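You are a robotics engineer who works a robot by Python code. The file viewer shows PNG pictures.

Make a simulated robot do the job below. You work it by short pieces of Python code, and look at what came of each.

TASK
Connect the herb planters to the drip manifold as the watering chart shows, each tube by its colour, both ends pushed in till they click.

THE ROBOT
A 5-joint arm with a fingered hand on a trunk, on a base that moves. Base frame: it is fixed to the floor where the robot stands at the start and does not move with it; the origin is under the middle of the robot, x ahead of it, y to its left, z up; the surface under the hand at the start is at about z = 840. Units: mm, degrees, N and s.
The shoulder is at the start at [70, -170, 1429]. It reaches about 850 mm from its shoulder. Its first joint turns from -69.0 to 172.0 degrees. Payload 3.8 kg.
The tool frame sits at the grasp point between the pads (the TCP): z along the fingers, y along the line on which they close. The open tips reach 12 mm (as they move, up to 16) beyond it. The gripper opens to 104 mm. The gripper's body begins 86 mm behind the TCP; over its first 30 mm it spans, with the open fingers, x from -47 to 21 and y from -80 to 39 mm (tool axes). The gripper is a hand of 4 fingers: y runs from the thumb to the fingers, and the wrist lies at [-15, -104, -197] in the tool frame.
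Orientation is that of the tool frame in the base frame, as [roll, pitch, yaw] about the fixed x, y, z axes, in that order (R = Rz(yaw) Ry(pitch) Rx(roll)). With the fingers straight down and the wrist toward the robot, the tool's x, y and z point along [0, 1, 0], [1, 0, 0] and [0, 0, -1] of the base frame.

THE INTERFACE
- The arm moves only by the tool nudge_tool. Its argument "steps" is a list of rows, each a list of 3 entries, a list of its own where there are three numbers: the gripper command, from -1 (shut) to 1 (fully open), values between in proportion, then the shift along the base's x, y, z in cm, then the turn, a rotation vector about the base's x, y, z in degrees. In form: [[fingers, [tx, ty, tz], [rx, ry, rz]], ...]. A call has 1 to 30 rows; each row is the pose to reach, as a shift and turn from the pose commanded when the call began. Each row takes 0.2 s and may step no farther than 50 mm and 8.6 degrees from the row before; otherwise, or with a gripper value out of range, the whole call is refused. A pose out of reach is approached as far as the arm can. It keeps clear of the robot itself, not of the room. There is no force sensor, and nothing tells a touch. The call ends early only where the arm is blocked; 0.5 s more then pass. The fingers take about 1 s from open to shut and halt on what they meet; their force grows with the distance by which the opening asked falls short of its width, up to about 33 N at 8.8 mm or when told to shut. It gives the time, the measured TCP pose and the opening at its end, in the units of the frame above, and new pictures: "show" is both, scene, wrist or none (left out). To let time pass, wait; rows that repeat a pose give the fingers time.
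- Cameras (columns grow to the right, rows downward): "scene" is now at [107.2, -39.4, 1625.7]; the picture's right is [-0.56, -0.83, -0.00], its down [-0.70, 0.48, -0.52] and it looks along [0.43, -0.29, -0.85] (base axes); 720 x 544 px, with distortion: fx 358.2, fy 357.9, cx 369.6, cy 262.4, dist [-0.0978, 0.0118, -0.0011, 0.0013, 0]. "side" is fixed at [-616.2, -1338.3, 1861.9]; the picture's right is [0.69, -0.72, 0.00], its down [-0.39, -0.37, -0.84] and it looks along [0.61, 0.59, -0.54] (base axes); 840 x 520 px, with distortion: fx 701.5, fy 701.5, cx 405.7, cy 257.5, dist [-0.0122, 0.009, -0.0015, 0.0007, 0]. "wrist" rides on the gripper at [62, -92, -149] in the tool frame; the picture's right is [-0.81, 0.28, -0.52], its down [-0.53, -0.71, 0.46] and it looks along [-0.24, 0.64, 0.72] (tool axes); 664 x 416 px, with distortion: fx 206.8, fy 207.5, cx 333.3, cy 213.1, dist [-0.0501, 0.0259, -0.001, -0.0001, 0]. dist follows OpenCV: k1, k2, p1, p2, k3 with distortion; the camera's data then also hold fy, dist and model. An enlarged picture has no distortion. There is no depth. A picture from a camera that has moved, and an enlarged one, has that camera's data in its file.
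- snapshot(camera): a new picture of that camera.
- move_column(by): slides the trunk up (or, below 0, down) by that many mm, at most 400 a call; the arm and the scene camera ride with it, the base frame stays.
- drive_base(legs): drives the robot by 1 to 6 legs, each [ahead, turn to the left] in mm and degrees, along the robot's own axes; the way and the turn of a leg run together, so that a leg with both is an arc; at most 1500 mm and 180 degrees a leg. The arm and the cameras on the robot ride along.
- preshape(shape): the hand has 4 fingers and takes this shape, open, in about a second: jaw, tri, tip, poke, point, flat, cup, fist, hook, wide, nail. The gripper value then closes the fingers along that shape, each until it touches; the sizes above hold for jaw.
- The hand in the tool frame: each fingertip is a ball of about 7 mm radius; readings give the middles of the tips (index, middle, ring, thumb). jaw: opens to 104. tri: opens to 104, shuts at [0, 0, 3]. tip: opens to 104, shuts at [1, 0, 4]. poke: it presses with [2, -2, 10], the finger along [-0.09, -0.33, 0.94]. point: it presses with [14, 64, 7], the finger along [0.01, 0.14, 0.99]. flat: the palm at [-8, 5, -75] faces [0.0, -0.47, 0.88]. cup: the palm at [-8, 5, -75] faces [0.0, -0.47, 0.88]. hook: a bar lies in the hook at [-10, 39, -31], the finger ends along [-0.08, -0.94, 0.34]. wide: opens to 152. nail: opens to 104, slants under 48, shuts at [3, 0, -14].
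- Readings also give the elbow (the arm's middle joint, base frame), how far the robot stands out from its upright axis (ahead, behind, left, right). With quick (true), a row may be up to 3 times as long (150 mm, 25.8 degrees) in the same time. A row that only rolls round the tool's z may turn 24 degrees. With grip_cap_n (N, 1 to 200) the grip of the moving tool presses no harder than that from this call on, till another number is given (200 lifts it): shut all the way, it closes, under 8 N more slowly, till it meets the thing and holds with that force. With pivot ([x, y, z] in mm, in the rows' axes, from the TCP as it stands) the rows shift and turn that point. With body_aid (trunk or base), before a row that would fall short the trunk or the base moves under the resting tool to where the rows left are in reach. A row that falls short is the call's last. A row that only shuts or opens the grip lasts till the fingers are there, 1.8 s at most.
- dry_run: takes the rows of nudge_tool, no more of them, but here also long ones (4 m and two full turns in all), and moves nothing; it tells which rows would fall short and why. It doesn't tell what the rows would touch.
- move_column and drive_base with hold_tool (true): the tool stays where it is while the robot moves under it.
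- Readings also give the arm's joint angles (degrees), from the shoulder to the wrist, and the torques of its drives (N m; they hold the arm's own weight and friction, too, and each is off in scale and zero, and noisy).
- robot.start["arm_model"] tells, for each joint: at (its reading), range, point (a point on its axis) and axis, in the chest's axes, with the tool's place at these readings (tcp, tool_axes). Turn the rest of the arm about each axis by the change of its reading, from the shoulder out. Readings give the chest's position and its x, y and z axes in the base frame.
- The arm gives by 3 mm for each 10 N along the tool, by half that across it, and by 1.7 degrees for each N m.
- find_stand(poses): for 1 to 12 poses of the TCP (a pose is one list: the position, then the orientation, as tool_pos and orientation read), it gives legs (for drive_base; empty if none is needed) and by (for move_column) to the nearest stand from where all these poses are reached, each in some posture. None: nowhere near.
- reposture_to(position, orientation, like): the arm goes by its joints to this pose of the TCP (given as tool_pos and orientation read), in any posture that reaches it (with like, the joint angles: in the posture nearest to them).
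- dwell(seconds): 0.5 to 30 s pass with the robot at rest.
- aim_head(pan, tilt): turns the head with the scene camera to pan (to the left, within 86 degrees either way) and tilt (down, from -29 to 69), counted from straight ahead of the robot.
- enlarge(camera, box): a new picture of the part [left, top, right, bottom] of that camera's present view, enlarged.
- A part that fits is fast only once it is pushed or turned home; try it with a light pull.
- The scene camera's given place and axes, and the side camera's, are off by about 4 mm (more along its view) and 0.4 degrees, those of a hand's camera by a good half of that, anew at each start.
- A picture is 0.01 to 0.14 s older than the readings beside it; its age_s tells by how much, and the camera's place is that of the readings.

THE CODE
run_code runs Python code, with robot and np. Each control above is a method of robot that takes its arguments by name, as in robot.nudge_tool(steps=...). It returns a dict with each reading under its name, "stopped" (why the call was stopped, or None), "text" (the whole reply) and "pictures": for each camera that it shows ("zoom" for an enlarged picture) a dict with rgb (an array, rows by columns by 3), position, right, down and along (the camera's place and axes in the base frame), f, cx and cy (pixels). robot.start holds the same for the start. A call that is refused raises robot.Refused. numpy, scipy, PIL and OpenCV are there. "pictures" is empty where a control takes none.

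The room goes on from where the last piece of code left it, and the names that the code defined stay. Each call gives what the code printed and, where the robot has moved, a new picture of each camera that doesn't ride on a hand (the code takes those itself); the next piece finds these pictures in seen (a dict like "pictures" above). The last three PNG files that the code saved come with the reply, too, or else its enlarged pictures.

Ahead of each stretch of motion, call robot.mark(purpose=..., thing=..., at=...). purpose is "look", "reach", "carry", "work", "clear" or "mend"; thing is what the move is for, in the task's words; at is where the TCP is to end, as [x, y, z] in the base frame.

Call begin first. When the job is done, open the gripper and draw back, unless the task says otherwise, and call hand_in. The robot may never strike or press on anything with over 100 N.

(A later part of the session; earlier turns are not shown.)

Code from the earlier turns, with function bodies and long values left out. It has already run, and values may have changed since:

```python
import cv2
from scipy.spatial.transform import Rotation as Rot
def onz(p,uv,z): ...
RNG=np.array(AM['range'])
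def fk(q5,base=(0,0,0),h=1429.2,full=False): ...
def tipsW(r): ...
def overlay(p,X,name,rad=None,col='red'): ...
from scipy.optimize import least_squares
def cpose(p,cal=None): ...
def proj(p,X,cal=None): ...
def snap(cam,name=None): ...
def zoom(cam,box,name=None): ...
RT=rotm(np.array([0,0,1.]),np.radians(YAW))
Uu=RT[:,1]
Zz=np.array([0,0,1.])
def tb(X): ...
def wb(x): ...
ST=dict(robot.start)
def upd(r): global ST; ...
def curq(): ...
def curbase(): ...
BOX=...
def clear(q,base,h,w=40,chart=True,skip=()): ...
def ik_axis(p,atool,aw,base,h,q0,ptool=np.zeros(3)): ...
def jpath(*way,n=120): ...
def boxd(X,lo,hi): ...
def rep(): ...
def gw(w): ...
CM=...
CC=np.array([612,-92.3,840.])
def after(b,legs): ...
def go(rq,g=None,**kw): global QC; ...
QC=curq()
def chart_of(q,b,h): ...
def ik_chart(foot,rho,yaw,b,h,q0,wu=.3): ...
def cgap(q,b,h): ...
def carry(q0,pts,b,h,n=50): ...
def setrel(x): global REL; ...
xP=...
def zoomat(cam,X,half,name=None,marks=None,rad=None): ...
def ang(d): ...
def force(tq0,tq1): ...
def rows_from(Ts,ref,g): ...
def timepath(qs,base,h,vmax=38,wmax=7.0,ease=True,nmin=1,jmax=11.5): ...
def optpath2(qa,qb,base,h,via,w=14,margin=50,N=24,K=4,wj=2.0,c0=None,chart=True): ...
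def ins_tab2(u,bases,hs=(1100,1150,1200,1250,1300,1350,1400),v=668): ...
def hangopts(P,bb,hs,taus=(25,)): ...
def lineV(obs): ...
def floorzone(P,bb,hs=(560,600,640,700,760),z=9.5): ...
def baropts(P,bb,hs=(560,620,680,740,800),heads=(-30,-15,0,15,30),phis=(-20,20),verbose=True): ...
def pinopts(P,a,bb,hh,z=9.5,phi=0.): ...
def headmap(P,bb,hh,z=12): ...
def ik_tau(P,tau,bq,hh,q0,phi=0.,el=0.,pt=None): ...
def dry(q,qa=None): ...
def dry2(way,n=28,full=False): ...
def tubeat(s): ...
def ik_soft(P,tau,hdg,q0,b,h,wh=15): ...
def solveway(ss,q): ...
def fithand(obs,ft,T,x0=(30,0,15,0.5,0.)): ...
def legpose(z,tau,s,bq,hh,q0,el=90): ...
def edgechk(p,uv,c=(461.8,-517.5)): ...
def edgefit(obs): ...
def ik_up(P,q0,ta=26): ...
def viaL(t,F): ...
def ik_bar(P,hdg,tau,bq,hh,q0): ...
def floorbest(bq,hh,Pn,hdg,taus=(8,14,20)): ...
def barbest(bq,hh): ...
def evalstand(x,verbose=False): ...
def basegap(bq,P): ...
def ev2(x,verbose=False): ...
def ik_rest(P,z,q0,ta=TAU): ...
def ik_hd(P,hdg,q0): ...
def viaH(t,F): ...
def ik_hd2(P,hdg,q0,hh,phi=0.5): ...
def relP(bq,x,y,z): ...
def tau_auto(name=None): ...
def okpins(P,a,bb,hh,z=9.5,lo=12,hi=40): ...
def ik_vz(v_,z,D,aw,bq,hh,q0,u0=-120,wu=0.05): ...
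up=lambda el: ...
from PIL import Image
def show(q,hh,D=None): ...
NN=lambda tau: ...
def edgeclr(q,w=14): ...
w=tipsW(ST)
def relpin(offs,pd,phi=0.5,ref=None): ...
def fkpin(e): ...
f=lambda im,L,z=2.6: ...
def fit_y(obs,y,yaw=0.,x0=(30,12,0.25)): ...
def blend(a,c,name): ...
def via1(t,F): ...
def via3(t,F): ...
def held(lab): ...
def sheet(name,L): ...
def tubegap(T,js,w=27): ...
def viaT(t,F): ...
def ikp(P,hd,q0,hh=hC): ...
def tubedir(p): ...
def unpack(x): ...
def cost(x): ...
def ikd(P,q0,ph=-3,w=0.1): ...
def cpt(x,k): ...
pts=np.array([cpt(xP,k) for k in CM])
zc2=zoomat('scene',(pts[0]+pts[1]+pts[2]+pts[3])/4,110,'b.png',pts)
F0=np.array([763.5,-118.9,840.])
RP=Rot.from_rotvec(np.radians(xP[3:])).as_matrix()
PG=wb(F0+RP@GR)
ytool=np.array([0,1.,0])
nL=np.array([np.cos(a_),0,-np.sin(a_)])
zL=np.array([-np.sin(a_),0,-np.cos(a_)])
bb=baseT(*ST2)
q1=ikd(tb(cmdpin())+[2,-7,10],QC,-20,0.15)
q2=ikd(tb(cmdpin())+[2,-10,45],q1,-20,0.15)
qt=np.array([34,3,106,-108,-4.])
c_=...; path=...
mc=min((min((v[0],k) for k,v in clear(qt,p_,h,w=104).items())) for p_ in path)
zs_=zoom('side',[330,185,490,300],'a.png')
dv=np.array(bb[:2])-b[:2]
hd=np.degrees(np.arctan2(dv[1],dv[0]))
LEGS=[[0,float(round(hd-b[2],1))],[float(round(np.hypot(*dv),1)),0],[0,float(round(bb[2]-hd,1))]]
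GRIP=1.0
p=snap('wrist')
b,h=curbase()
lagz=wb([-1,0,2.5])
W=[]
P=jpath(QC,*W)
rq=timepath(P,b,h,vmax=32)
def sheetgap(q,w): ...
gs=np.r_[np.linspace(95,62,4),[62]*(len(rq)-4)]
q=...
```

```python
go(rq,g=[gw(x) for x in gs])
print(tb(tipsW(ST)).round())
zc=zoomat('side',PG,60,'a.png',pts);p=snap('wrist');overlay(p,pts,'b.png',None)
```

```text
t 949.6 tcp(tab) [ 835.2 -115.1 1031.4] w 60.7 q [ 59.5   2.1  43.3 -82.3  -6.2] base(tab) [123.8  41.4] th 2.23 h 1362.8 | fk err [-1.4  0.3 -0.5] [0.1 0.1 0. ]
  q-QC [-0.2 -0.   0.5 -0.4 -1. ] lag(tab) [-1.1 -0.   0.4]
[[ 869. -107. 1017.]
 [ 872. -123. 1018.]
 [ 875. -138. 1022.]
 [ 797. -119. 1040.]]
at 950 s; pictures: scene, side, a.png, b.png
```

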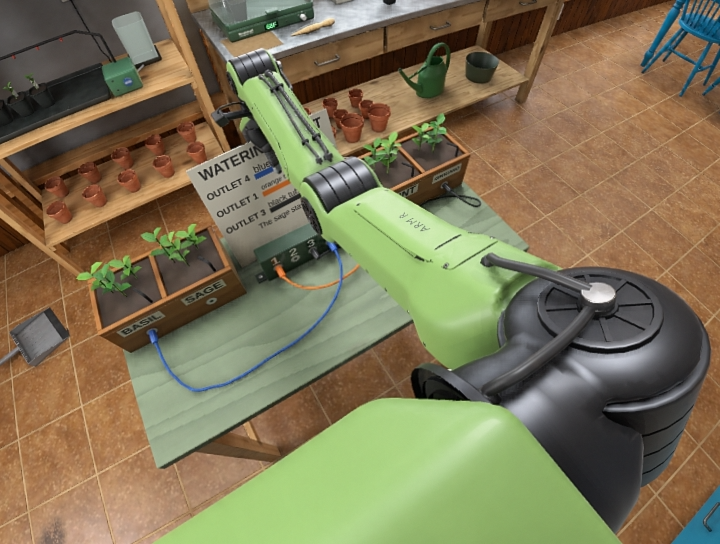

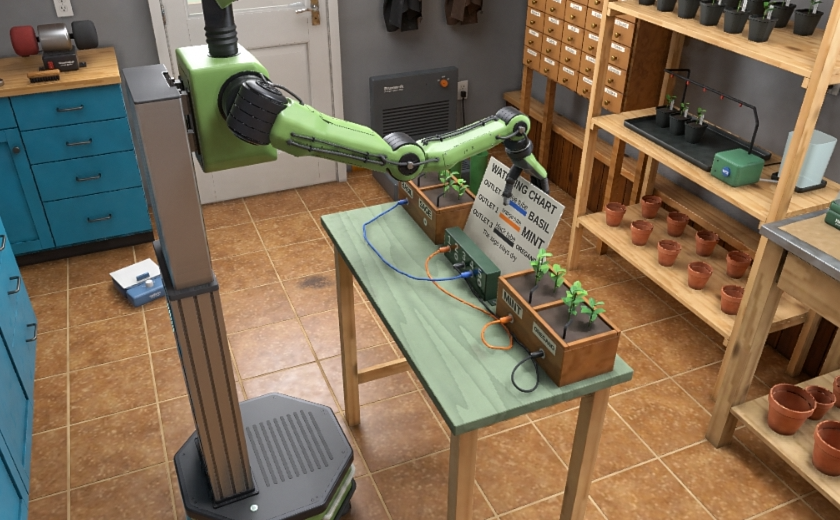

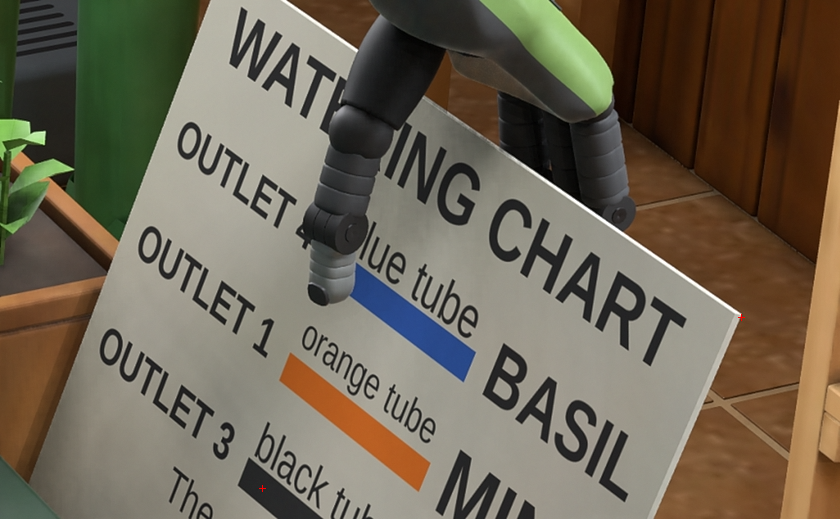

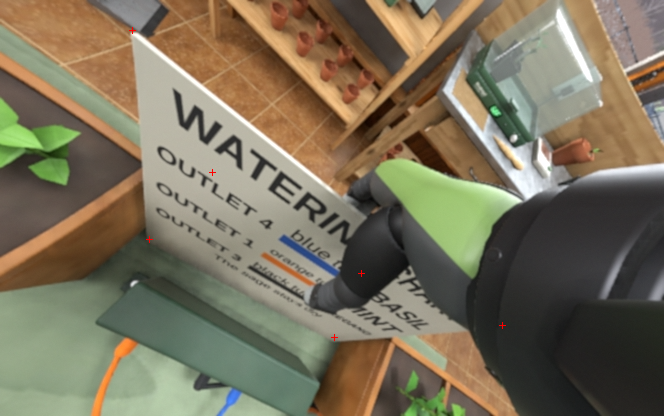

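```python
def cM(x):
    Rx=Rot.from_rotvec(np.radians(x[3:])).as_matrix();return CC+x[:3]+Rx@(np.array([550.6,-92.3,840])-CC),Rx
SC=2.0
def face(x,ab):
    F,Rx=cM(x);ab=np.atleast_2d(ab);L=np.outer(160-ab[:,0]/SC,[0,1,0])+np.outer(263-ab[:,1]/SC,-zL)
    return (F+L@Rx.T)@RT.T
GG=np.stack(np.meshgrid(np.arange(640),np.arange(526)),-1).reshape(-1,2).astype(float)
def rectify(p,x):
    uv=proj(p,face(x,GG)).reshape(526,640,2).astype(np.float32)
    return cv2.cvtColor(cv2.remap(p['rgb'],uv[...,0],uv[...,1],cv2.INTER_LINEAR),cv2.COLOR_RGB2GRAY)
TEX=rectify(zc2,xP);sift=cv2.SIFT_create();mk=np.zeros_like(TEX);mk[8:400,8:632]=255;kT,dT=sift.detectAndCompute(TEX,mk)
def track(x0,name=None):
    F,Rx=cM(x0);c=wb(F+Rx@np.array([50,0,140.]))
    ps=[zoomat('side',c,125),zoomat('scene',c,125),snap('wrist')];obs=[]
    for p in ps:
        I=rectify(p,x0);k,d=sift.detectAndCompute(I,None)
        if d is None: continue
        m=[a for a,b_ in cv2.BFMatcher().knnMatch(dT,d,k=2) if a.distance<0.8*b_.distance]
        if len(m)<10: continue
        A=np.float32([kT[a.queryIdx].pt for a in m]);B=np.float32([k[a.trainIdx].pt for a in m]);H,inl=cv2.findHomography(A,B,cv2.RANSAC,3.0)
        if H is None or inl.sum()<10: continue
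        i=inl[:,0]>0;obs.append((p,A[i],proj(p,face(x0,B[i]))))
    def f(x):
        r=[]
        for p,A,uv in obs:
            X=face(x,A);o,_=cpose(p,None);r.append(((proj(p,X)-uv)*np.linalg.norm(X-o,axis=1)[:,None]/p['f']).ravel()/np.sqrt(len(A)/30))
        return np.concatenate(r)
    s=least_squares(f,x0,loss='soft_l1');x=s.x;F,Rx=cM(x)
    print('n',[len(o[1]) for o in obs],'rms %.2f'%np.sqrt(np.mean(s.fun**2)),'foot',F.round(1),'roll,pitch,yaw',x[3:].round(1))
    print('   corners',{k:tb(cpt(x,k)).round().astype(int).tolist() for k in ('BL','BR','KL','KR')})
    if name: overlay(ps[0],np.array([cpt(x,k) for k in CM]),name,None)
    return x
Image.fromarray(TEX).save('b.png')
x1=track(xP,'a.png')
```

```text
n [376, 290, 82] rms 0.34 foot [ 758.6 -120.3  841.9] roll,pitch,yaw [0.1 0.  3.6]
   corners {'BL': [749, 39, 844], 'BR': [769, -280, 844], 'KL': [872, 47, 844], 'KR': [892, -272, 844]}
at 950 s; pictures: b.png, a.png
```

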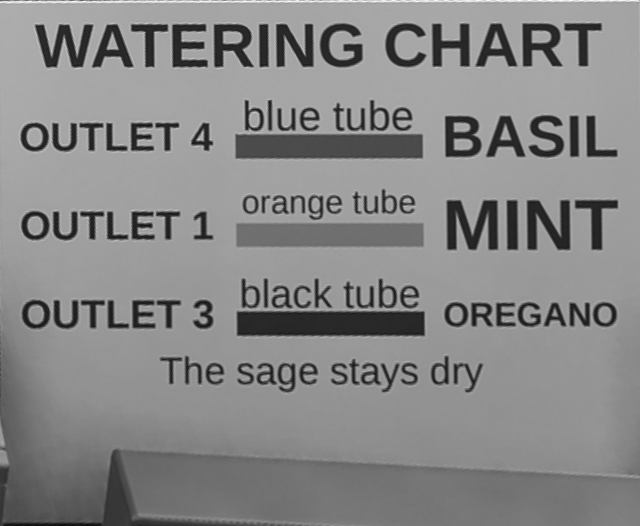

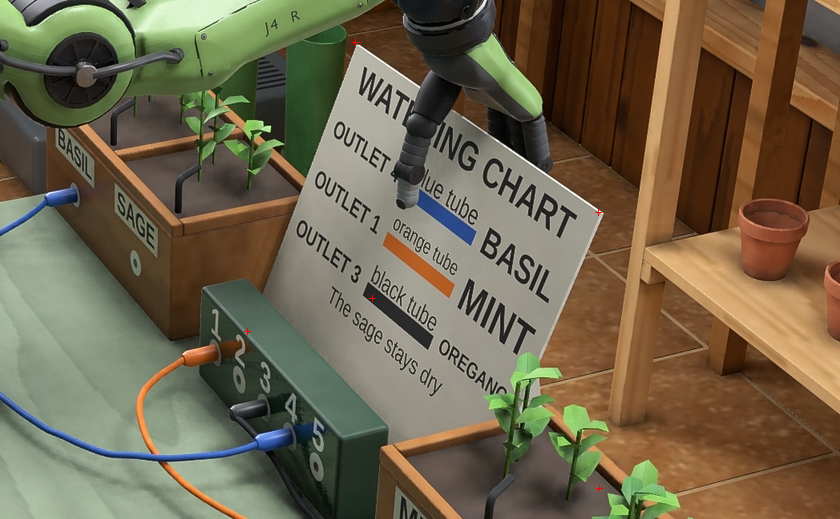

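```python
xT=xP.copy();xT[2:5]=0;BIAS=xT-x1;BIAS[1]*=0.5;BIAS[5]*=0.5;print(BIAS)
def trk(xpred,name=None):
    x=track(xpred-BIAS,name)+BIAS;F,Rx=cM(x);print('   corrected foot',F.round(1),x[3:].round(1));return x
def xpred(q=None):
    p_,Rm=chart_of(QC if q is None else q,*curbase());rv=np.degrees(Rot.from_matrix(Rm).as_rotvec())
    return np.r_[p_-CC-Rm@(np.array([550.6,-92.3,840])-CC),rv]
setrel(xT)
b,h=curbase();T=fk(QC,b,h);p0=T[:3,3];n0_=T[:3,1]
qs=[QC]
for dz,du in ((4,0),(11,-1),(16,-2)):
    q,e=ik_axis(p0+Zz*dz+Uu*du,ytool,n0_,b,h,qs[-1]);qs.append(q)
robot.mark(purpose='carry',thing='watering chart, back in front of the manifold',at=wb([598,-100,1031]).round().tolist())
go(np.array([QC]),g=-1,grip_cap_n=18);print(ST['fingertips'])
tqc=ST['joint torques']
go(np.array(qs[1:]));print(tb(force(tqc,ST['joint torques'])),ST['fingertips'])
x2=trk(xpred(),'a.png')
```

```text
[ 4.9  1.  -1.8 -0.1 -0.   0.3]
n in tool [0.0, 0.998, 0.057] z in tool [0.054, -0.057, 0.997] foot [ 763.5 -118.9  840. ] tcp in chart [ 71.5  -1.7 190.5]
t 952.5 tcp(tab) [ 835.2 -115.  1031.9] w 1.9 q [ 59.6   2.1  43.2 -82.3  -6.2] base(tab) [123.5  41.4] th 2.23 h 1362.8 | fk err [-1.4  0.2 -0.5] [0.1 0.1 0. ]
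  q-QC [-0.1 -0.   0.4 -0.4 -1. ] lag(tab) [-0.9  0.   0.9]
[[6.0, 3.3, 2.3], [-11.3, 3.1, 4.0], [-28.2, 3.1, 0.7], [-0.1, -10.3, 1.8]]
t 953.6 tcp(tab) [ 834.8 -117.9 1046.8] w 0.0 q [ 60.    2.3  45.5 -84.9  -6.3] base(tab) [126.2  41.3] th 2.23 h 1361.9 | fk err [ 1.1 -0.2 -0.7] [-0.1  0.   0. ]
  q-QC [-0.3 -0.   0.8 -0.5 -0.9] lag(tab) [-1.4 -0.2  0.5]
[ 0.4  1.4 -1.3] [[5.3, 4.5, 2.7], [-12.0, 0.3, 2.7], [-26.8, -1.2, -0.9], [0.9, -8.4, 1.1]]
n [153, 268, 55] rms 0.41 foot [ 768.5 -124.4  853.8] roll,pitch,yaw [-4.6 -2.1 -7.3]
   corners {'BL': [789, 34, 843], 'BR': [748, -283, 868], 'KL': [911, 18, 849], 'KR': [870, -298, 874]}
   corrected foot [ 773.4 -123.7  852. ] [-4.7 -2.2 -7. ]
at 954 s; pictures: scene, side, a.png
```

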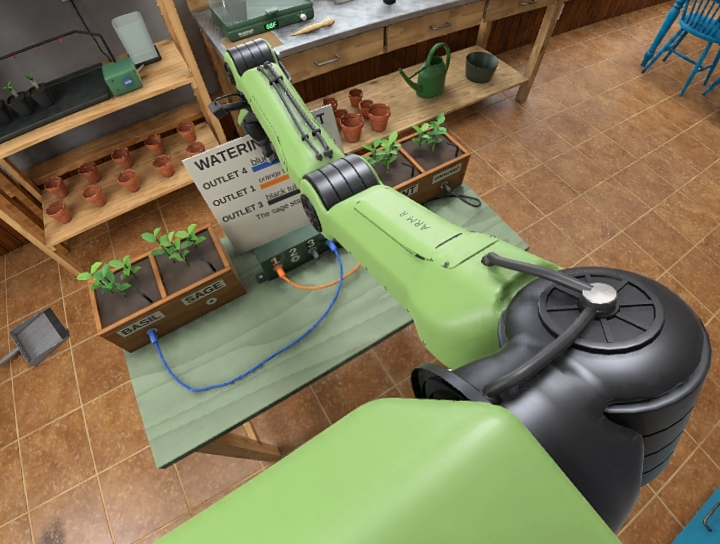

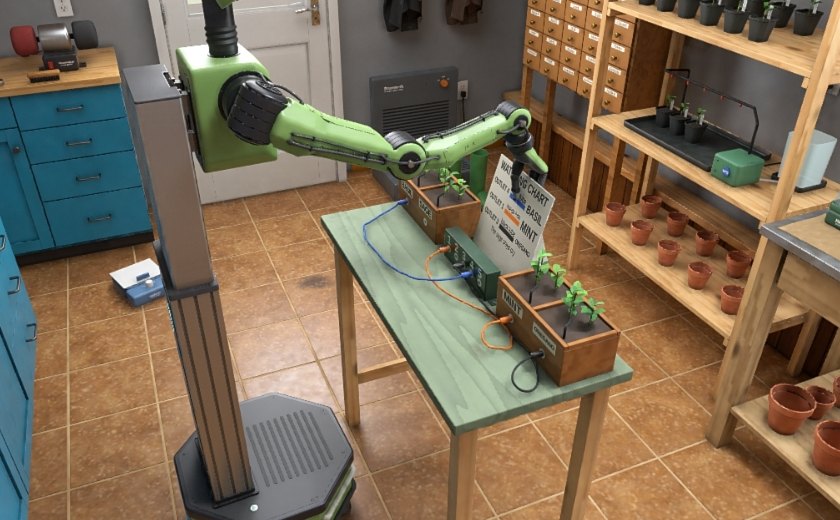

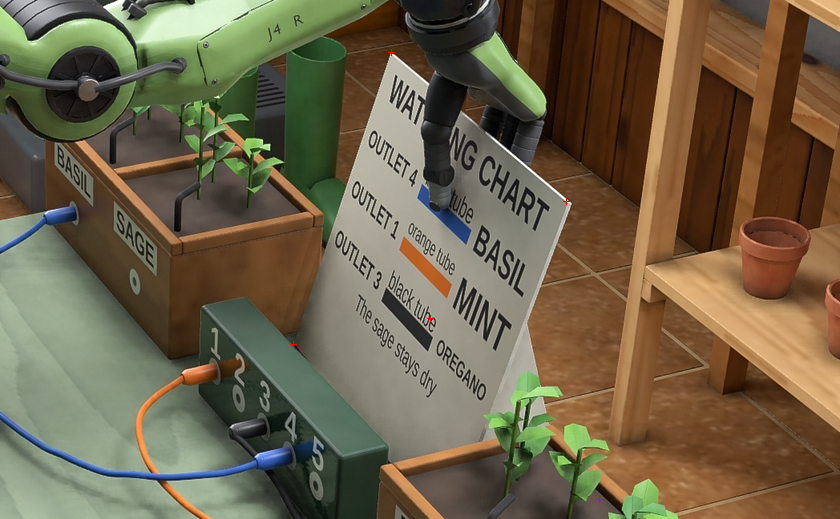

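```python
setrel(x2);b,h=curbase()
print(cgap(QC,b,h))
def corners(q,hh):
    p_,Rm=chart_of(q,b,hh);return np.array([[0,160,0],[0,-160,0],[124,160,0],[124,-160,0]])@Rm.T+p_
def rpy(q,hh): return np.degrees(Rot.from_matrix(chart_of(q,b,hh)[1]).as_rotvec()).round(1)
for yw in (-7,-3,0,3):
  for rho in (2,0):
    q,e=ik_chart(np.array([768,-120.5,872.]),rho,yw,b,h,QC,wu=1.);print(yw,rho,q.round(),chart_of(q,b,h)[0].round(),rpy(q,h),corners(q,h).round().astype(int).tolist(),cgap(q,b,h))
```

```text
n in tool [-0.212, 0.977, 0.032] z in tool [0.041, -0.024, 0.999] foot [ 773.4 -123.7  852. ] tcp in chart [ 70.9  -1.3 191.3]
{'man': 34.7, 'plL': 14.9, 'plR': 3.9, 'table': -0.8}
-7 2 [ 60.   2.  50. -89.  -5.] [ 768. -120.  872.] [-4.5 -2.2 -7.1] [[788, 38, 860], [748, -278, 884], [911, 23, 865], [871, -293, 890]] {'man': 29.2, 'plL': 11.4, 'plR': 7.6, 'table': 19.8}
-7 0 [ 64.   2.  41. -86.  -5.] [ 768. -120.  872.] [-4.6 -0.2 -7.1] [[788, 38, 859], [748, -278, 885], [911, 23, 861], [871, -294, 886]] {'man': 29.2, 'plL': 11.7, 'plR': 7.4, 'table': 19.4}
-3 2 [ 60.   1.  49. -89.  -9.] [ 768. -120.  872.] [-5.3 -2.1 -3.1] [[777, 39, 857], [759, -279, 887], [901, 33, 862], [883, -285, 892]] {'man': 37.4, 'plL': 7.4, 'plR': 12.1, 'table': 17.4}
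-3 0 [ 65.   1.  39. -86.  -9.] [ 768. -120.  872.] [-5.3 -0.1 -3.1] [[777, 39, 857], [759, -279, 887], [901, 32, 858], [883, -286, 887]] {'man': 37.5, 'plL': 7.7, 'plR': 11.9, 'table': 17.2}
0 2 [ 61.   1.  48. -88. -11.] [ 768. -120.  872.] [-5.9 -2.  -0.1] [[768, 39, 856], [768, -279, 888], [892, 39, 860], [891, -279, 893]] {'man': 43.7, 'plL': 5.0, 'plR': 15.0, 'table': 15.6}
0 0 [ 65.   1.  38. -85. -11.] [ 768. -120.  872.] [-5.9  0.  -0.2] [[768, 39, 856], [768, -279, 888], [892, 39, 856], [892, -279, 888]] {'man': 43.7, 'plL': 5.2, 'plR': 14.8, 'table': 15.7}
3 2 [ 61.   0.  47. -88. -14.] [ 768. -120.  872.] [-6.4 -1.8  2.9] [[760, 39, 854], [776, -279, 890], [884, 46, 858], [900, -272, 894]] {'man': 38.1, 'plL': 3.0, 'plR': 15.5, 'table': 14.0}
3 0 [ 66.   0.  37. -85. -14.] [ 768. -120.  872.] [-6.4  0.1  2.8] [[760, 39, 854], [776, -279, 890], [884, 45, 853], [900, -273, 889]] {'man': 38.1, 'plL': 3.1, 'plR': 15.4, 'table': 13.6}
at 954 s; pictures: none, as the robot has not moved
```

```python
q1,e=ik_chart(np.array([768,-120.5,872.]),2,-4,b,h,QC,wu=1.)
go(np.array([QC+(q1-QC)*s for s in (0.3,0.75,1)]));print(tb(force(tqc,ST['joint torques'])),ST['fingertips'])
x3=trk(xpred(),'a.png');setrel(x3)
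for hh in (h,h+30,h+60,h+90,1484): print(round(hh),cgap(QC,b,hh))
```

```text
t 954.7 tcp(tab) [ 829.6 -107.7 1066.4] w 0.0 q [ 60.1   1.5  49.5 -89.1  -8.8] base(tab) [126.2  41.3] th 2.23 h 1361.9 | fk err [ 0.8 -2.  -0.1] [-0.  0. -0.]
  q-QC [-0.2 -0.   0.5 -0.4 -1. ] lag(tab) [-1.  -0.4  0.9]
[ 0.5 -0.4 -1.3] [[2.8, 4.5, 3.0], [-12.0, 0.3, 2.7], [-26.8, -1.3, -0.2], [-0.1, -9.2, 2.2]]
n [320, 296, 107] rms 0.46 foot [ 767.9 -122.8  872.8] roll,pitch,yaw [-5.6 -3.4 -4.7]
   corners {'BL': [781, 36, 860], 'BR': [754, -281, 890], 'KL': [904, 26, 868], 'KR': [877, -291, 898]}
   corrected foot [ 772.7 -122.2  870.9] [-5.7 -3.5 -4.4]
n in tool [-0.221, 0.975, 0.009] z in tool [0.029, -0.003, 1.0] foot [ 772.7 -122.2  870.9] tcp in chart [ 70.6  -0.9 191.1]
1362 {'man': 39.3, 'plL': 10.0, 'plR': 9.0, 'table': 15.5}
1392 {'man': 39.3, 'plL': 11.6, 'plR': 9.0, 'table': 45.5}
1422 {'man': 43.0, 'plL': 13.7, 'plR': 9.0, 'table': 75.5}
1452 {'man': 60.5, 'plL': 16.4, 'plR': 25.1, 'table': 105.5}
1484 {'man': 81.1, 'plL': 27.9, 'plR': 55.1, 'table': 137.6}
at 955 s; pictures: scene, side, a.png
```

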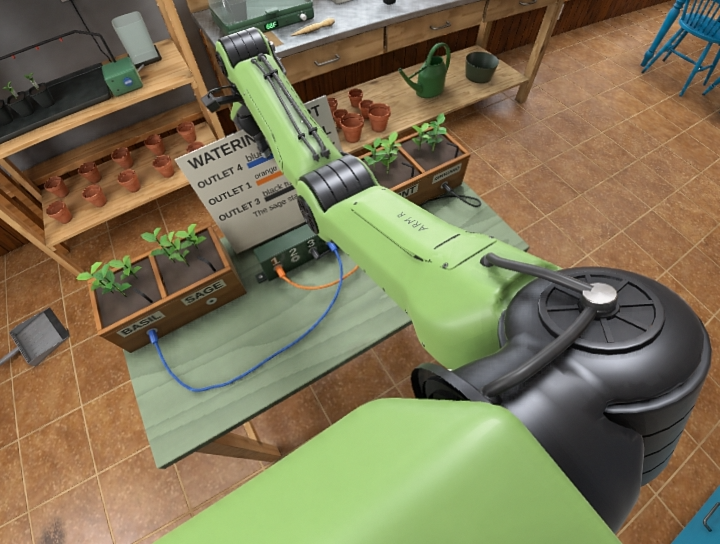

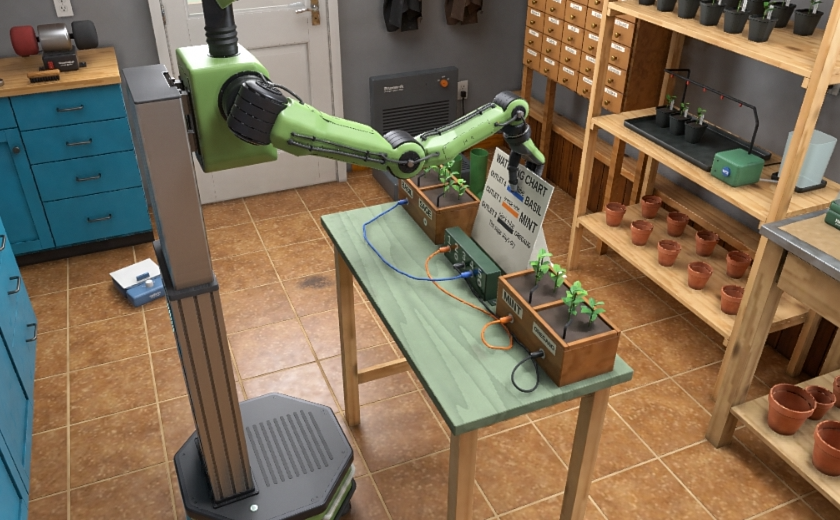

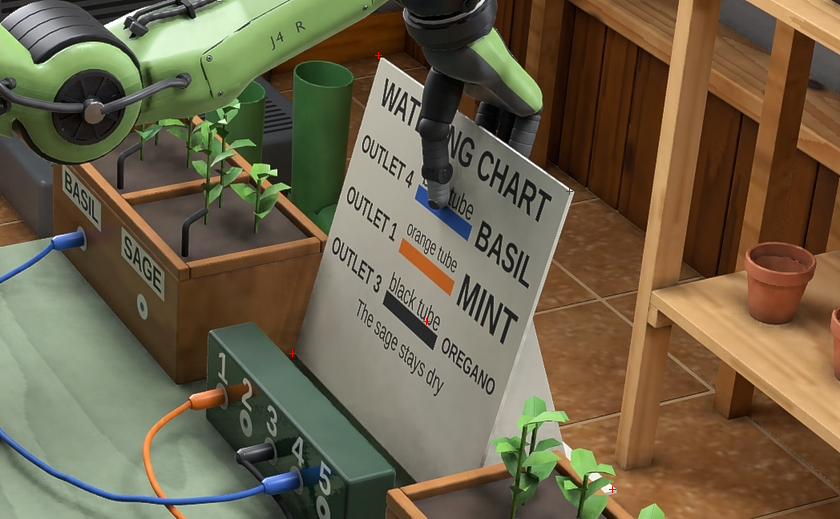

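```python
b,h=curbase();H2=1483.
p0=chart_of(QC,b,H2)[0];print(p0)
wp=[[*p0,3.5,-4.4],[670,-122,994,3.5,-3],[560,-120,982,4,-2],[470,-114,940,3.5,-1.5],[395,-110,895,2,-1],[376,-110,868,1,-1]]
Pc=carry(QC,wp,b,H2);rc=timepath(Pc,b,H2,vmax=22,wmax=4,jmax=7)
for q in rc: print(q.round(),chart_of(q,b,H2)[0].round(),rpy(q,H2),cgap(q,b,H2),'low corner %.0f'%corners(q,H2)[:,2].min())
print(len(rc),robot.dry_run(steps=rows_from([fk(x,b,h) for x in rc],fk(QC,b,h),[GRIP]*len(rc)))['text'][:150])
```

```text
[ 772.7 -122.2  992. ]
[ 59.   1.  52. -90.  -8.] [ 767. -118.  992.] [-5.5 -3.6 -4.3] {'man': 77.2, 'plL': 25.4, 'plR': 55.0, 'table': 137.5} low corner 977
[ 56.   1.  58. -93.  -8.] [ 756. -115.  993.] [-5.3 -3.7 -4.1] {'man': 70.6, 'plL': 24.9, 'plR': 56.2, 'table': 138.3} low corner 978
[ 53.   1.  65. -97.  -8.] [ 741. -114.  993.] [-5.4 -3.7 -3.9] {'man': 63.0, 'plL': 25.2, 'plR': 56.9, 'table': 138.8} low corner 979
[  50.    1.   71. -100.   -8.] [ 723. -114.  994.] [-5.4 -3.7 -3.6] {'man': 58.6, 'plL': 25.3, 'plR': 57.4, 'table': 139.1} low corner 979
[  47.    1.   78. -104.   -8.] [ 703. -113.  994.] [-5.4 -3.7 -3.4] {'man': 58.5, 'plL': 25.3, 'plR': 57.8, 'table': 139.3} low corner 979
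[  43.    0.   85. -107.   -8.] [ 682. -113.  994.] [-5.3 -3.7 -3.1] {'man': 58.7, 'plL': 25.3, 'plR': 58.5, 'table': 139.4} low corner 979
[  40.    0.   91. -111.   -8.] [ 661. -112.  994.] [-5.3 -3.7 -2.9] {'man': 59.4, 'plL': 26.0, 'plR': 59.3, 'table': 139.3} low corner 979
[  37.    0.   97. -113.   -8.] [ 641. -112.  993.] [-5.2 -3.7 -2.6] {'man': 60.0, 'plL': 26.8, 'plR': 59.3, 'table': 138.5} low corner 979
[  34.   -0.  101. -114.   -8.] [ 624. -109.  983.] [-5.  -4.  -2.4] {'man': 52.6, 'plL': 18.8, 'plR': 51.7, 'table': 129.1} low corner 969
[  30.   -1.  106. -114.   -8.] [ 608. -105.  972.] [-4.5 -4.9 -2.3] {'man': 45.1, 'plL': 10.4, 'plR': 45.2, 'table': 119.5} low corner 960
[  26.   -1.  111. -114.   -8.] [ 592. -101.  963.] [-4.  -6.  -2.2] {'man': 40.4, 'plL': 6.9, 'plR': 42.7, 'table': 112.3} low corner 952
[  22.   -1.  116. -114.   -8.] [576. -97. 956.] [-3.6 -7.2 -2.2] {'man': 38.3, 'plL': 4.7, 'plR': 42.0, 'table': 106.9} low corner 947
[  18.   -2.  121. -114.   -9.] [559. -95. 951.] [-3.2 -8.1 -2.1] {'man': 37.2, 'plL': 4.8, 'plR': 42.3, 'table': 102.2} low corner 942
[  14.   -2.  125. -114.   -9.] [540. -94. 945.] [-3.  -8.6 -2.1] {'man': 36.9, 'plL': 12.6, 'plR': 47.4, 'table': 96.9} low corner 937
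[  11.   -2.  129. -114.   -9.] [520. -94. 938.] [-2.9 -8.5 -2. ] {'man': 44.6, 'plL': 33.0, 'plR': 59.0, 'table': 90.6} low corner 931
[   7.   -2.  132. -114.   -9.] [499. -95. 931.] [-3.  -8.  -1.9] {'man': 60.1, 'plL': 54.8, 'plR': 75.3, 'table': 83.4} low corner 923
[   4.   -2.  134. -114.   -9.] [476. -97. 924.] [-3.  -7.1 -1.7] {'man': 80.2, 'plL': 77.6, 'plR': 94.7, 'table': 76.0} low corner 916
[   1.   -2.  136. -114.  -10.] [453. -98. 918.] [-3.1 -6.1 -1.5] {'man': 103.1, 'plL': 101.4, 'plR': 115.6, 'table': 69.0} low corner 909
[  -2.   -2.  138. -114.  -10.] [428. -99. 911.] [-3.2 -4.6 -1.2] {'man': 127.8, 'plL': 126.3, 'plR': 137.9, 'table': 61.8} low corner 902
[  -5.   -2.  138. -114.  -10.] [ 403. -101.  902.] [-3.5 -2.3 -1. ] {'man': 153.5, 'plL': 152.5, 'plR': 161.3, 'table': 53.6} low corner 892
[  -9.   -2.  138. -110.  -10.] [ 387. -101.  886.] [-3.4 -1.7 -1. ] {'man': 168.8, 'plL': 167.7, 'plR': 176.2, 'table': 38.0} low corner 877
[ -11.   -2.  137. -108.  -10.] [ 379. -101.  874.] [-3.5 -1.3 -1. ] {'man': 177.1, 'plL': 176.0, 'plR': 184.3, 'table': 25.2} low corner 864
[ -12.   -2.  136. -106.  -10.] [ 376. -101.  868.] [-3.5 -1.1 -1. ] {'man': 180.3, 'plL': 179.2, 'plR': 187.5, 'table': 19.4} low corner 858
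23 every row is in reach
fingertips at the last pose, as now bent (base frame): [[370.0, -258.0, 937.0], [364.0, -272.0, 938.0], [361.0, -286.0, 942.0],
at 955 s; pictures: scene, side
```

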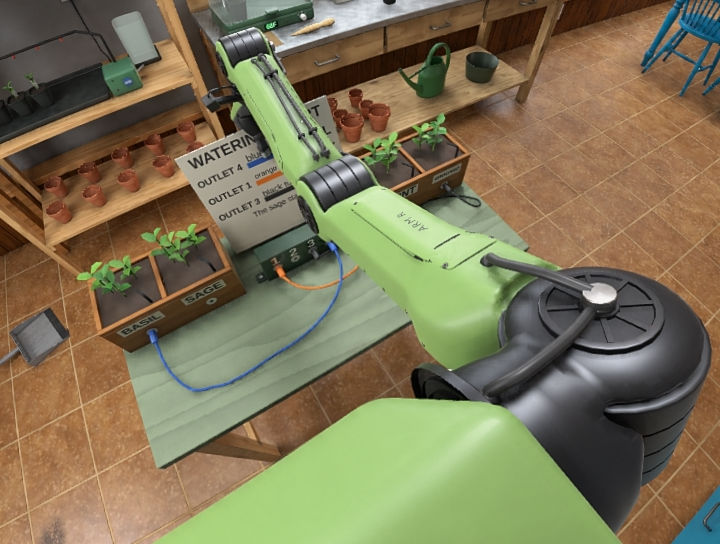

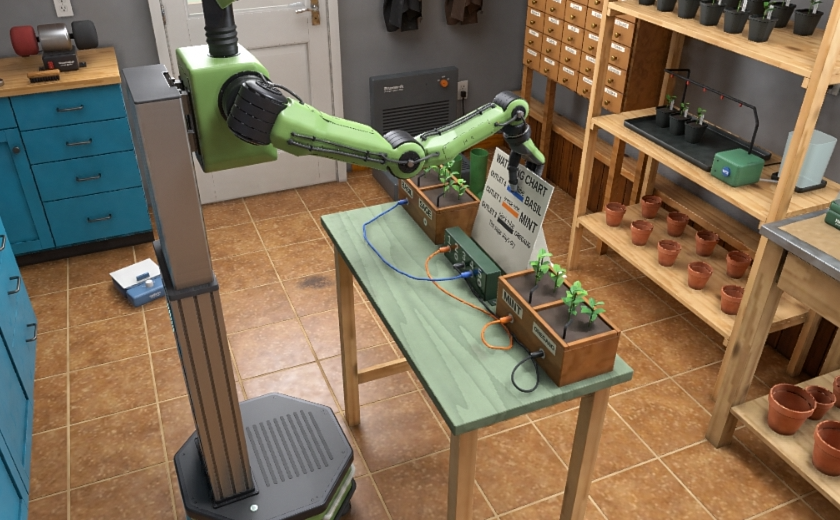

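```python
import inspect
print(QC, curq(), curbase())
print({k:(v if not isinstance(v,(dict,)) else '...') for k,v in ST.items() if k not in ('text','pictures')})
```

```text
[ 60.3   1.5  49.  -88.7  -7.8] [ 60.1   1.5  49.5 -89.1  -8.8] ((132.2, -12.4, np.float64(-21.26622890854453)), 1361.9)
{'stopped': None, 'time_s': 954.7, 'tool_pos': [717.8, -429.6, 1066.4], 'orientation': [-163.2, 3.8, 75.7], 'width': 0.0, 'shape': 'jaw', 'fingertips': [[2.8, 4.5, 3.0], [-12.0, 0.3, 2.7], [-26.8, -1.3, -0.2], [-0.1, -9.2, 2.2]], 'joint angles': [60.1, 1.5, 0.0, 49.5, 0.0, -89.1, -8.8], 'joint torques': [17.9, 0.1, 0.15, 4.05, 0.07, 0.58, 0.08], 'elbow': [418.9, -315.3, 1218.8], "joints allow a turn about the tool's z of": [0.0, 0.0], 'trunk travel left (down, up)': [-815.0, 125.0], 'robot x, y, heading': [132.7, -12.7, -21.1], 'stands out': [766.0, 272.0, 309.0, 309.0], 'chest position': [132.2, -12.4, 1361.9], 'chest axes': [[0.9319, -0.3627, -0.0003], [0.3627, 0.9319, 0.0002], [0.0002, -0.0003, 1.0]], 'head pan, tilt': [-34.2, 58.4]}
at 955 s; pictures: none, as the robot has not moved
```

```python
print(BOX); print(RNG)
b,h=curbase()
print(chart_of(QC,b,h)[0],rpy(QC,h))
for hh in (1483,):
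    q=QC.copy()
    for v in (772,740,700,660,620,580,540,520,480,440,400,376):
        out=[]
        for z in (990,):
          for rho in (0,5,10,15):
            qq,e=ik_chart(np.array([v,-122,z]),rho,-3,b,hh,q,wu=1)
            C=corners(qq,hh)
            out.append((rho,qq.round(0).tolist(),chart_of(qq,b,hh)[0].round(0).tolist(),rpy(qq,hh).tolist(),cgap(qq,b,hh)))
        print(v)
        for o in out: print('   ',o)
```

```text
{'table': ([435, -590, 810], [863, 346, 840]), 'plR': ([682, -575, 840], [822, -294, 955]), 'plL': ([682, 53, 840], [822, 331, 955]), 'man': ([682, -240, 840], [724, -2, 925]), 'plantsR': ([705, -560, 955], [815, -310, 1040]), 'plantsL': ([705, 70, 955], [815, 315, 1040]), 'legR': ([461, -561, 0], [505, -517, 810]), 'legL': ([464, 274, 0], [509, 320, 810]), 'barR': ([503, -549, 180], [800, -529, 233]), 'barL': ([505, 285, 180], [800, 307, 233]), 'legR2': ([796, -565, 0], [840, -520, 810])}
[[ -66.  170.]
 [ -23.  147.]
 [   0.    0.]
 [   2.  144.]
 [   0.    0.]
 [-115.  115.]
 [-172.  172.]]
[ 772.7 -122.2  870.9] [-5.7 -3.5 -4.4]
772
    (0, [68.0, 1.0, 31.0, -82.0, -9.0], [772.0, -121.0, 990.0], [-5.9, -0.1, -3.1], {'man': 76.0, 'plL': 24.2, 'plR': 52.7, 'table': 133.6})
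    (5, [57.0, 1.0, 55.0, -90.0, -9.0], [772.0, -121.0, 990.0], [-5.9, -5.1, -2.9], {'man': 76.2, 'plL': 24.4, 'plR': 52.8, 'table': 134.0})
    (10, [50.0, 1.0, 70.0, -93.0, -9.0], [772.0, -121.0, 990.0], [-5.8, -10.1, -2.7], {'man': 76.5, 'plL': 24.8, 'plR': 52.2, 'table': 134.6})
    (15, [44.0, 1.0, 82.0, -94.0, -10.0], [772.0, -121.0, 990.0], [-5.7, -15.1, -2.6], {'man': 76.9, 'plL': 25.2, 'plR': 51.6, 'table': 135.3})
740
    (0, [58.0, 1.0, 53.0, -94.0, -9.0], [740.0, -121.0, 990.0], [-6.0, -0.2, -3.1], {'man': 57.1, 'plL': 23.9, 'plR': 52.9, 'table': 133.3})
    (5, [51.0, 1.0, 69.0, -97.0, -9.0], [740.0, -121.0, 990.0], [-5.9, -5.1, -2.9], {'man': 57.6, 'plL': 24.3, 'plR': 52.9, 'table': 133.9})
    (10, [44.0, 1.0, 81.0, -99.0, -9.0], [740.0, -121.0, 990.0], [-5.8, -10.1, -2.7], {'man': 58.1, 'plL': 24.8, 'plR': 52.3, 'table': 134.6})
    (15, [39.0, 1.0, 92.0, -98.0, -9.0], [740.0, -121.0, 990.0], [-5.7, -15.1, -2.6], {'man': 58.6, 'plL': 25.3, 'plR': 51.6, 'table': 135.3})
700
    (0, [50.0, 1.0, 70.0, -103.0, -9.0], [700.0, -121.0, 990.0], [-6.0, -0.2, -3.1], {'man': 52.4, 'plL': 23.8, 'plR': 53.0, 'table': 133.2})
    (5, [44.0, 1.0, 82.0, -104.0, -9.0], [700.0, -121.0, 990.0], [-5.9, -5.2, -2.9], {'man': 52.9, 'plL': 24.2, 'plR': 52.9, 'table': 133.9})
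    (10, [39.0, 1.0, 93.0, -105.0, -9.0], [700.0, -121.0, 990.0], [-5.8, -10.1, -2.7], {'man': 53.5, 'plL': 24.8, 'plR': 52.2, 'table': 134.7})
    (15, [33.0, 1.0, 102.0, -104.0, -9.0], [700.0, -121.0, 990.0], [-5.6, -15.1, -2.5], {'man': 54.1, 'plL': 25.3, 'plR': 51.4, 'table': 135.5})
660
    (0, [43.0, 1.0, 84.0, -110.0, -8.0], [660.0, -121.0, 990.0], [-6.1, -0.2, -3.1], {'man': 52.5, 'plL': 24.2, 'plR': 53.1, 'table': 133.2})
    (5, [38.0, 1.0, 94.0, -110.0, -9.0], [660.0, -121.0, 990.0], [-5.9, -5.2, -2.9], {'man': 54.2, 'plL': 25.5, 'plR': 55.3, 'table': 134.0})
    (10, [33.0, 1.0, 104.0, -110.0, -9.0], [660.0, -121.0, 990.0], [-5.7, -10.1, -2.7], {'man': 55.8, 'plL': 26.8, 'plR': 56.4, 'table': 134.8})
    (15, [28.0, 1.0, 112.0, -108.0, -9.0], [660.0, -121.0, 990.0], [-5.5, -15.1, -2.5], {'man': 56.3, 'plL': 28.2, 'plR': 57.6, 'table': 135.7})
620
    (0, [38.0, 1.0, 93.0, -114.0, -8.0], [625.0, -121.0, 984.0], [-6.0, 0.1, -3.1], {'man': 46.9, 'plL': 21.8, 'plR': 47.1, 'table': 127.6})
    (5, [33.0, 1.0, 104.0, -114.0, -9.0], [625.0, -121.0, 984.0], [-5.8, -5.4, -2.9], {'man': 51.8, 'plL': 24.6, 'plR': 52.5, 'table': 128.1})
    (10, [28.0, 1.0, 113.0, -114.0, -9.0], [622.0, -121.0, 988.0], [-5.6, -10.4, -2.7], {'man': 60.4, 'plL': 31.6, 'plR': 60.6, 'table': 132.7})
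    (15, [24.0, 1.0, 121.0, -113.0, -9.0], [620.0, -121.0, 990.0], [-5.4, -15.1, -2.5], {'man': 67.3, 'plL': 37.8, 'plR': 67.1, 'table': 135.9})
580
    (0, [32.0, 1.0, 99.0, -114.0, -8.0], [600.0, -121.0, 963.0], [-6.0, -0.4, -3.1], {'man': 26.6, 'plL': 19.0, 'plR': 27.2, 'table': 106.7})
    (5, [25.0, 1.0, 114.0, -114.0, -8.0], [594.0, -121.0, 966.0], [-5.6, -7.7, -3.0], {'man': 40.6, 'plL': 19.5, 'plR': 40.6, 'table': 110.9})
    (10, [20.0, 1.0, 124.0, -114.0, -9.0], [588.0, -121.0, 974.0], [-5.4, -12.8, -2.8], {'man': 56.8, 'plL': 29.6, 'plR': 56.4, 'table': 119.7})
    (15, [17.0, 1.0, 131.0, -114.0, -9.0], [583.0, -121.0, 983.0], [-5.3, -16.6, -2.6], {'man': 72.2, 'plL': 43.1, 'plR': 71.4, 'table': 129.3})
540
    (0, [20.0, 1.0, 116.0, -114.0, -8.0], [561.0, -121.0, 945.0], [-5.6, -5.3, -3.3], {'man': 19.4, 'plL': 20.5, 'plR': 20.3, 'table': 89.8})
    (5, [14.0, 1.0, 128.0, -114.0, -8.0], [552.0, -121.0, 955.0], [-5.3, -11.3, -3.2], {'man': 44.0, 'plL': 23.0, 'plR': 44.0, 'table': 101.6})
    (10, [11.0, 1.0, 135.0, -114.0, -9.0], [547.0, -121.0, 966.0], [-5.1, -15.2, -2.9], {'man': 63.9, 'plL': 36.8, 'plR': 63.1, 'table': 113.0})
    (15, [9.0, 1.0, 141.0, -114.0, -9.0], [543.0, -121.0, 976.0], [-5.0, -18.4, -2.7], {'man': 81.3, 'plL': 52.7, 'plR': 80.0, 'table': 123.7})
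520
    (0, [14.0, 1.0, 125.0, -114.0, -8.0], [536.0, -120.0, 941.0], [-5.4, -8.1, -3.4], {'man': 27.9, 'plL': 24.3, 'plR': 39.1, 'table': 87.0})
    (5, [10.0, 1.0, 134.0, -114.0, -8.0], [530.0, -121.0, 953.0], [-5.2, -12.8, -3.2], {'man': 51.7, 'plL': 31.8, 'plR': 58.1, 'table': 99.8})
    (10, [7.0, 1.0, 140.0, -114.0, -8.0], [525.0, -121.0, 964.0], [-5.0, -16.2, -3.0], {'man': 70.9, 'plL': 45.9, 'plR': 74.6, 'table': 111.5})
    (15, [6.0, 1.0, 143.0, -114.0, -9.0], [526.0, -121.0, 971.0], [-5.0, -18.1, -2.7], {'man': 81.5, 'plL': 54.4, 'plR': 83.1, 'table': 119.0})
480
    (0, [3.0, 1.0, 139.0, -114.0, -8.0], [487.0, -120.0, 940.0], [-5.0, -11.5, -3.5], {'man': 71.5, 'plL': 65.9, 'plR': 88.4, 'table': 87.2})
    (5, [2.0, 1.0, 143.0, -114.0, -8.0], [487.0, -120.0, 949.0], [-4.9, -13.7, -3.3], {'man': 79.2, 'plL': 67.8, 'plR': 92.9, 'table': 96.1})
    (10, [2.0, 1.0, 143.0, -114.0, -8.0], [493.0, -121.0, 952.0], [-5.0, -14.4, -2.9], {'man': 77.9, 'plL': 63.8, 'plR': 89.0, 'table': 99.3})
    (15, [3.0, 0.0, 143.0, -114.0, -9.0], [499.0, -121.0, 955.0], [-5.0, -15.1, -2.6], {'man': 77.3, 'plL': 60.4, 'plR': 85.8, 'table': 102.5})
440
    (0, [-2.0, 1.0, 143.0, -114.0, -8.0], [450.0, -120.0, 931.0], [-5.0, -9.9, -3.5], {'man': 102.4, 'plL': 100.9, 'plR': 121.1, 'table': 77.7})
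    (5, [-1.0, 1.0, 143.0, -114.0, -8.0], [457.0, -120.0, 934.0], [-5.0, -10.6, -3.1], {'man': 97.9, 'plL': 95.5, 'plR': 114.5, 'table': 80.5})
    (10, [-1.0, 0.0, 143.0, -114.0, -8.0], [464.0, -120.0, 937.0], [-5.0, -11.2, -2.8], {'man': 93.8, 'plL': 90.0, 'plR': 108.2, 'table': 83.5})
    (15, [-0.0, 0.0, 143.0, -114.0, -9.0], [470.0, -120.0, 940.0], [-5.1, -11.9, -2.4], {'man': 90.0, 'plL': 84.6, 'plR': 102.4, 'table': 86.5})
400
    (0, [-6.0, 0.0, 143.0, -114.0, -8.0], [417.0, -120.0, 917.0], [-5.1, -6.5, -3.3], {'man': 133.7, 'plL': 133.2, 'plR': 151.8, 'table': 63.9})
    (5, [-5.0, 0.0, 143.0, -114.0, -8.0], [424.0, -120.0, 920.0], [-5.1, -7.2, -2.9], {'man': 127.8, 'plL': 127.3, 'plR': 144.2, 'table': 66.0})
    (10, [-4.0, 0.0, 143.0, -114.0, -8.0], [431.0, -120.0, 922.0], [-5.1, -7.9, -2.6], {'man': 122.0, 'plL': 121.4, 'plR': 136.7, 'table': 68.7})
    (15, [-3.0, 0.0, 143.0, -114.0, -9.0], [438.0, -120.0, 925.0], [-5.1, -8.6, -2.3], {'man': 116.3, 'plL': 115.5, 'plR': 129.4, 'table': 71.5})
376
    (0, [-8.0, 0.0, 143.0, -114.0, -8.0], [396.0, -120.0, 909.0], [-5.1, -4.4, -3.2], {'man': 154.6, 'plL': 154.1, 'plR': 171.8, 'table': 57.7})
    (5, [-7.0, 0.0, 143.0, -114.0, -8.0], [403.0, -120.0, 912.0], [-5.1, -5.1, -2.8], {'man': 148.5, 'plL': 147.9, 'plR': 164.0, 'table': 60.0})
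    (10, [-6.0, 0.0, 143.0, -114.0, -8.0], [411.0, -120.0, 914.0], [-5.1, -5.8, -2.5], {'man': 142.4, 'plL': 141.8, 'plR': 156.2, 'table': 61.9})
    (15, [-6.0, 0.0, 143.0, -114.0, -9.0], [418.0, -120.0, 917.0], [-5.2, -6.5, -2.2], {'man': 136.1, 'plL': 135.6, 'plR': 148.6, 'table': 63.9})
at 955 s; pictures: none, as the robot has not moved
```

```python
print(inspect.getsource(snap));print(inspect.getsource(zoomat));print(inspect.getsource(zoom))
from PIL import Image
s=robot.snapshot(camera='scene')['pictures']['scene'];Image.fromarray(s['rgb']).resize((1440,1088),Image.LANCZOS).save('a.png')
zoomat('side',wb([650,-100,900]),110,'b.png',[])
w=robot.snapshot(camera='wrist')['pictures']['wrist'];Image.fromarray(w['rgb']).resize((1328,832),Image.LANCZOS).save('c.png')
print(CM)
```

```text
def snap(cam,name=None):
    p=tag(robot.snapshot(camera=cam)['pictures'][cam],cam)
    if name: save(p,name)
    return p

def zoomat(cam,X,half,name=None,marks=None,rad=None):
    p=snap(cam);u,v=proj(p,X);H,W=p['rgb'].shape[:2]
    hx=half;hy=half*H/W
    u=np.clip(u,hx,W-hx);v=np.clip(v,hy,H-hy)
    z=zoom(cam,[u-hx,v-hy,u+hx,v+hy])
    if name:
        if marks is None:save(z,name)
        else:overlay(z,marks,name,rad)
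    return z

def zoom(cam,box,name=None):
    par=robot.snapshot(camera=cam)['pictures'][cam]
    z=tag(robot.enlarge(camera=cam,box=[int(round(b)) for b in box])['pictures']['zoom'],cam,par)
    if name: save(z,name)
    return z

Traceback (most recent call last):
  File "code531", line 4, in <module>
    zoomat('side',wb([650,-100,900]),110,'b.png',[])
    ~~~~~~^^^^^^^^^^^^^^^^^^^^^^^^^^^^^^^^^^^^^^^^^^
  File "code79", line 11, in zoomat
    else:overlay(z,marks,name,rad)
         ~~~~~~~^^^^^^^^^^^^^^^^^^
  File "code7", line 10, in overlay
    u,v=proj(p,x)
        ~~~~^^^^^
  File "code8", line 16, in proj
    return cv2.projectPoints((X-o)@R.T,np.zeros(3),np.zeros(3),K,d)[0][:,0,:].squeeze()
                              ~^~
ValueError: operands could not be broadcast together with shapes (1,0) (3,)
at 955 s; pictures: a.png
```

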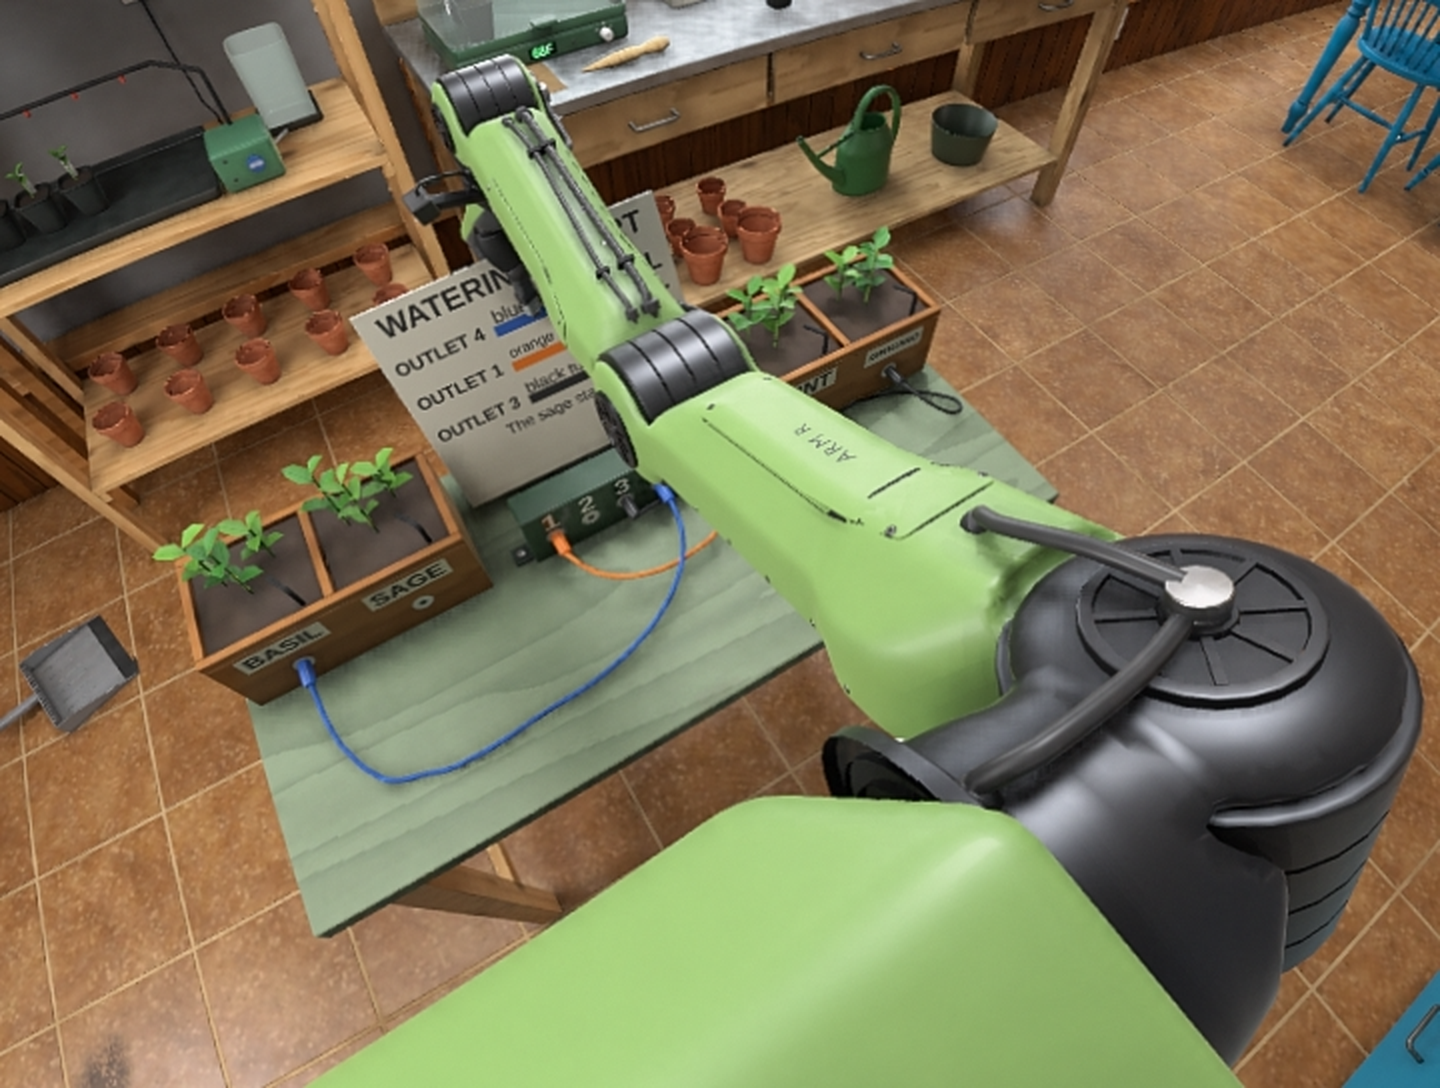

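```python
zoomat('side',wb([650,-100,900]),110,'b.png')
w=robot.snapshot(camera='wrist')['pictures']['wrist'];Image.fromarray(w['rgb']).resize((1328,832),Image.LANCZOS).save('c.png')
print(CM)
import glob;print(sorted(glob.glob('*.png'))[:80])
```

```text
{'TL': [639, 67.5, 1087.4], 'TR': [638.5, -252, 1087.4], 'BL': [550.6, 67.5, 842], 'BR': [550.6, -252.4, 842], 'KR': [674, -252.3, 842.3], 'KL': [674, 67.5, 842.3]}
['a.png', 'b.png', 'c.png', 'scene_now.png', 'side_now.png', 'wrist_now.png']
at 955 s; pictures: b.png, c.png
```

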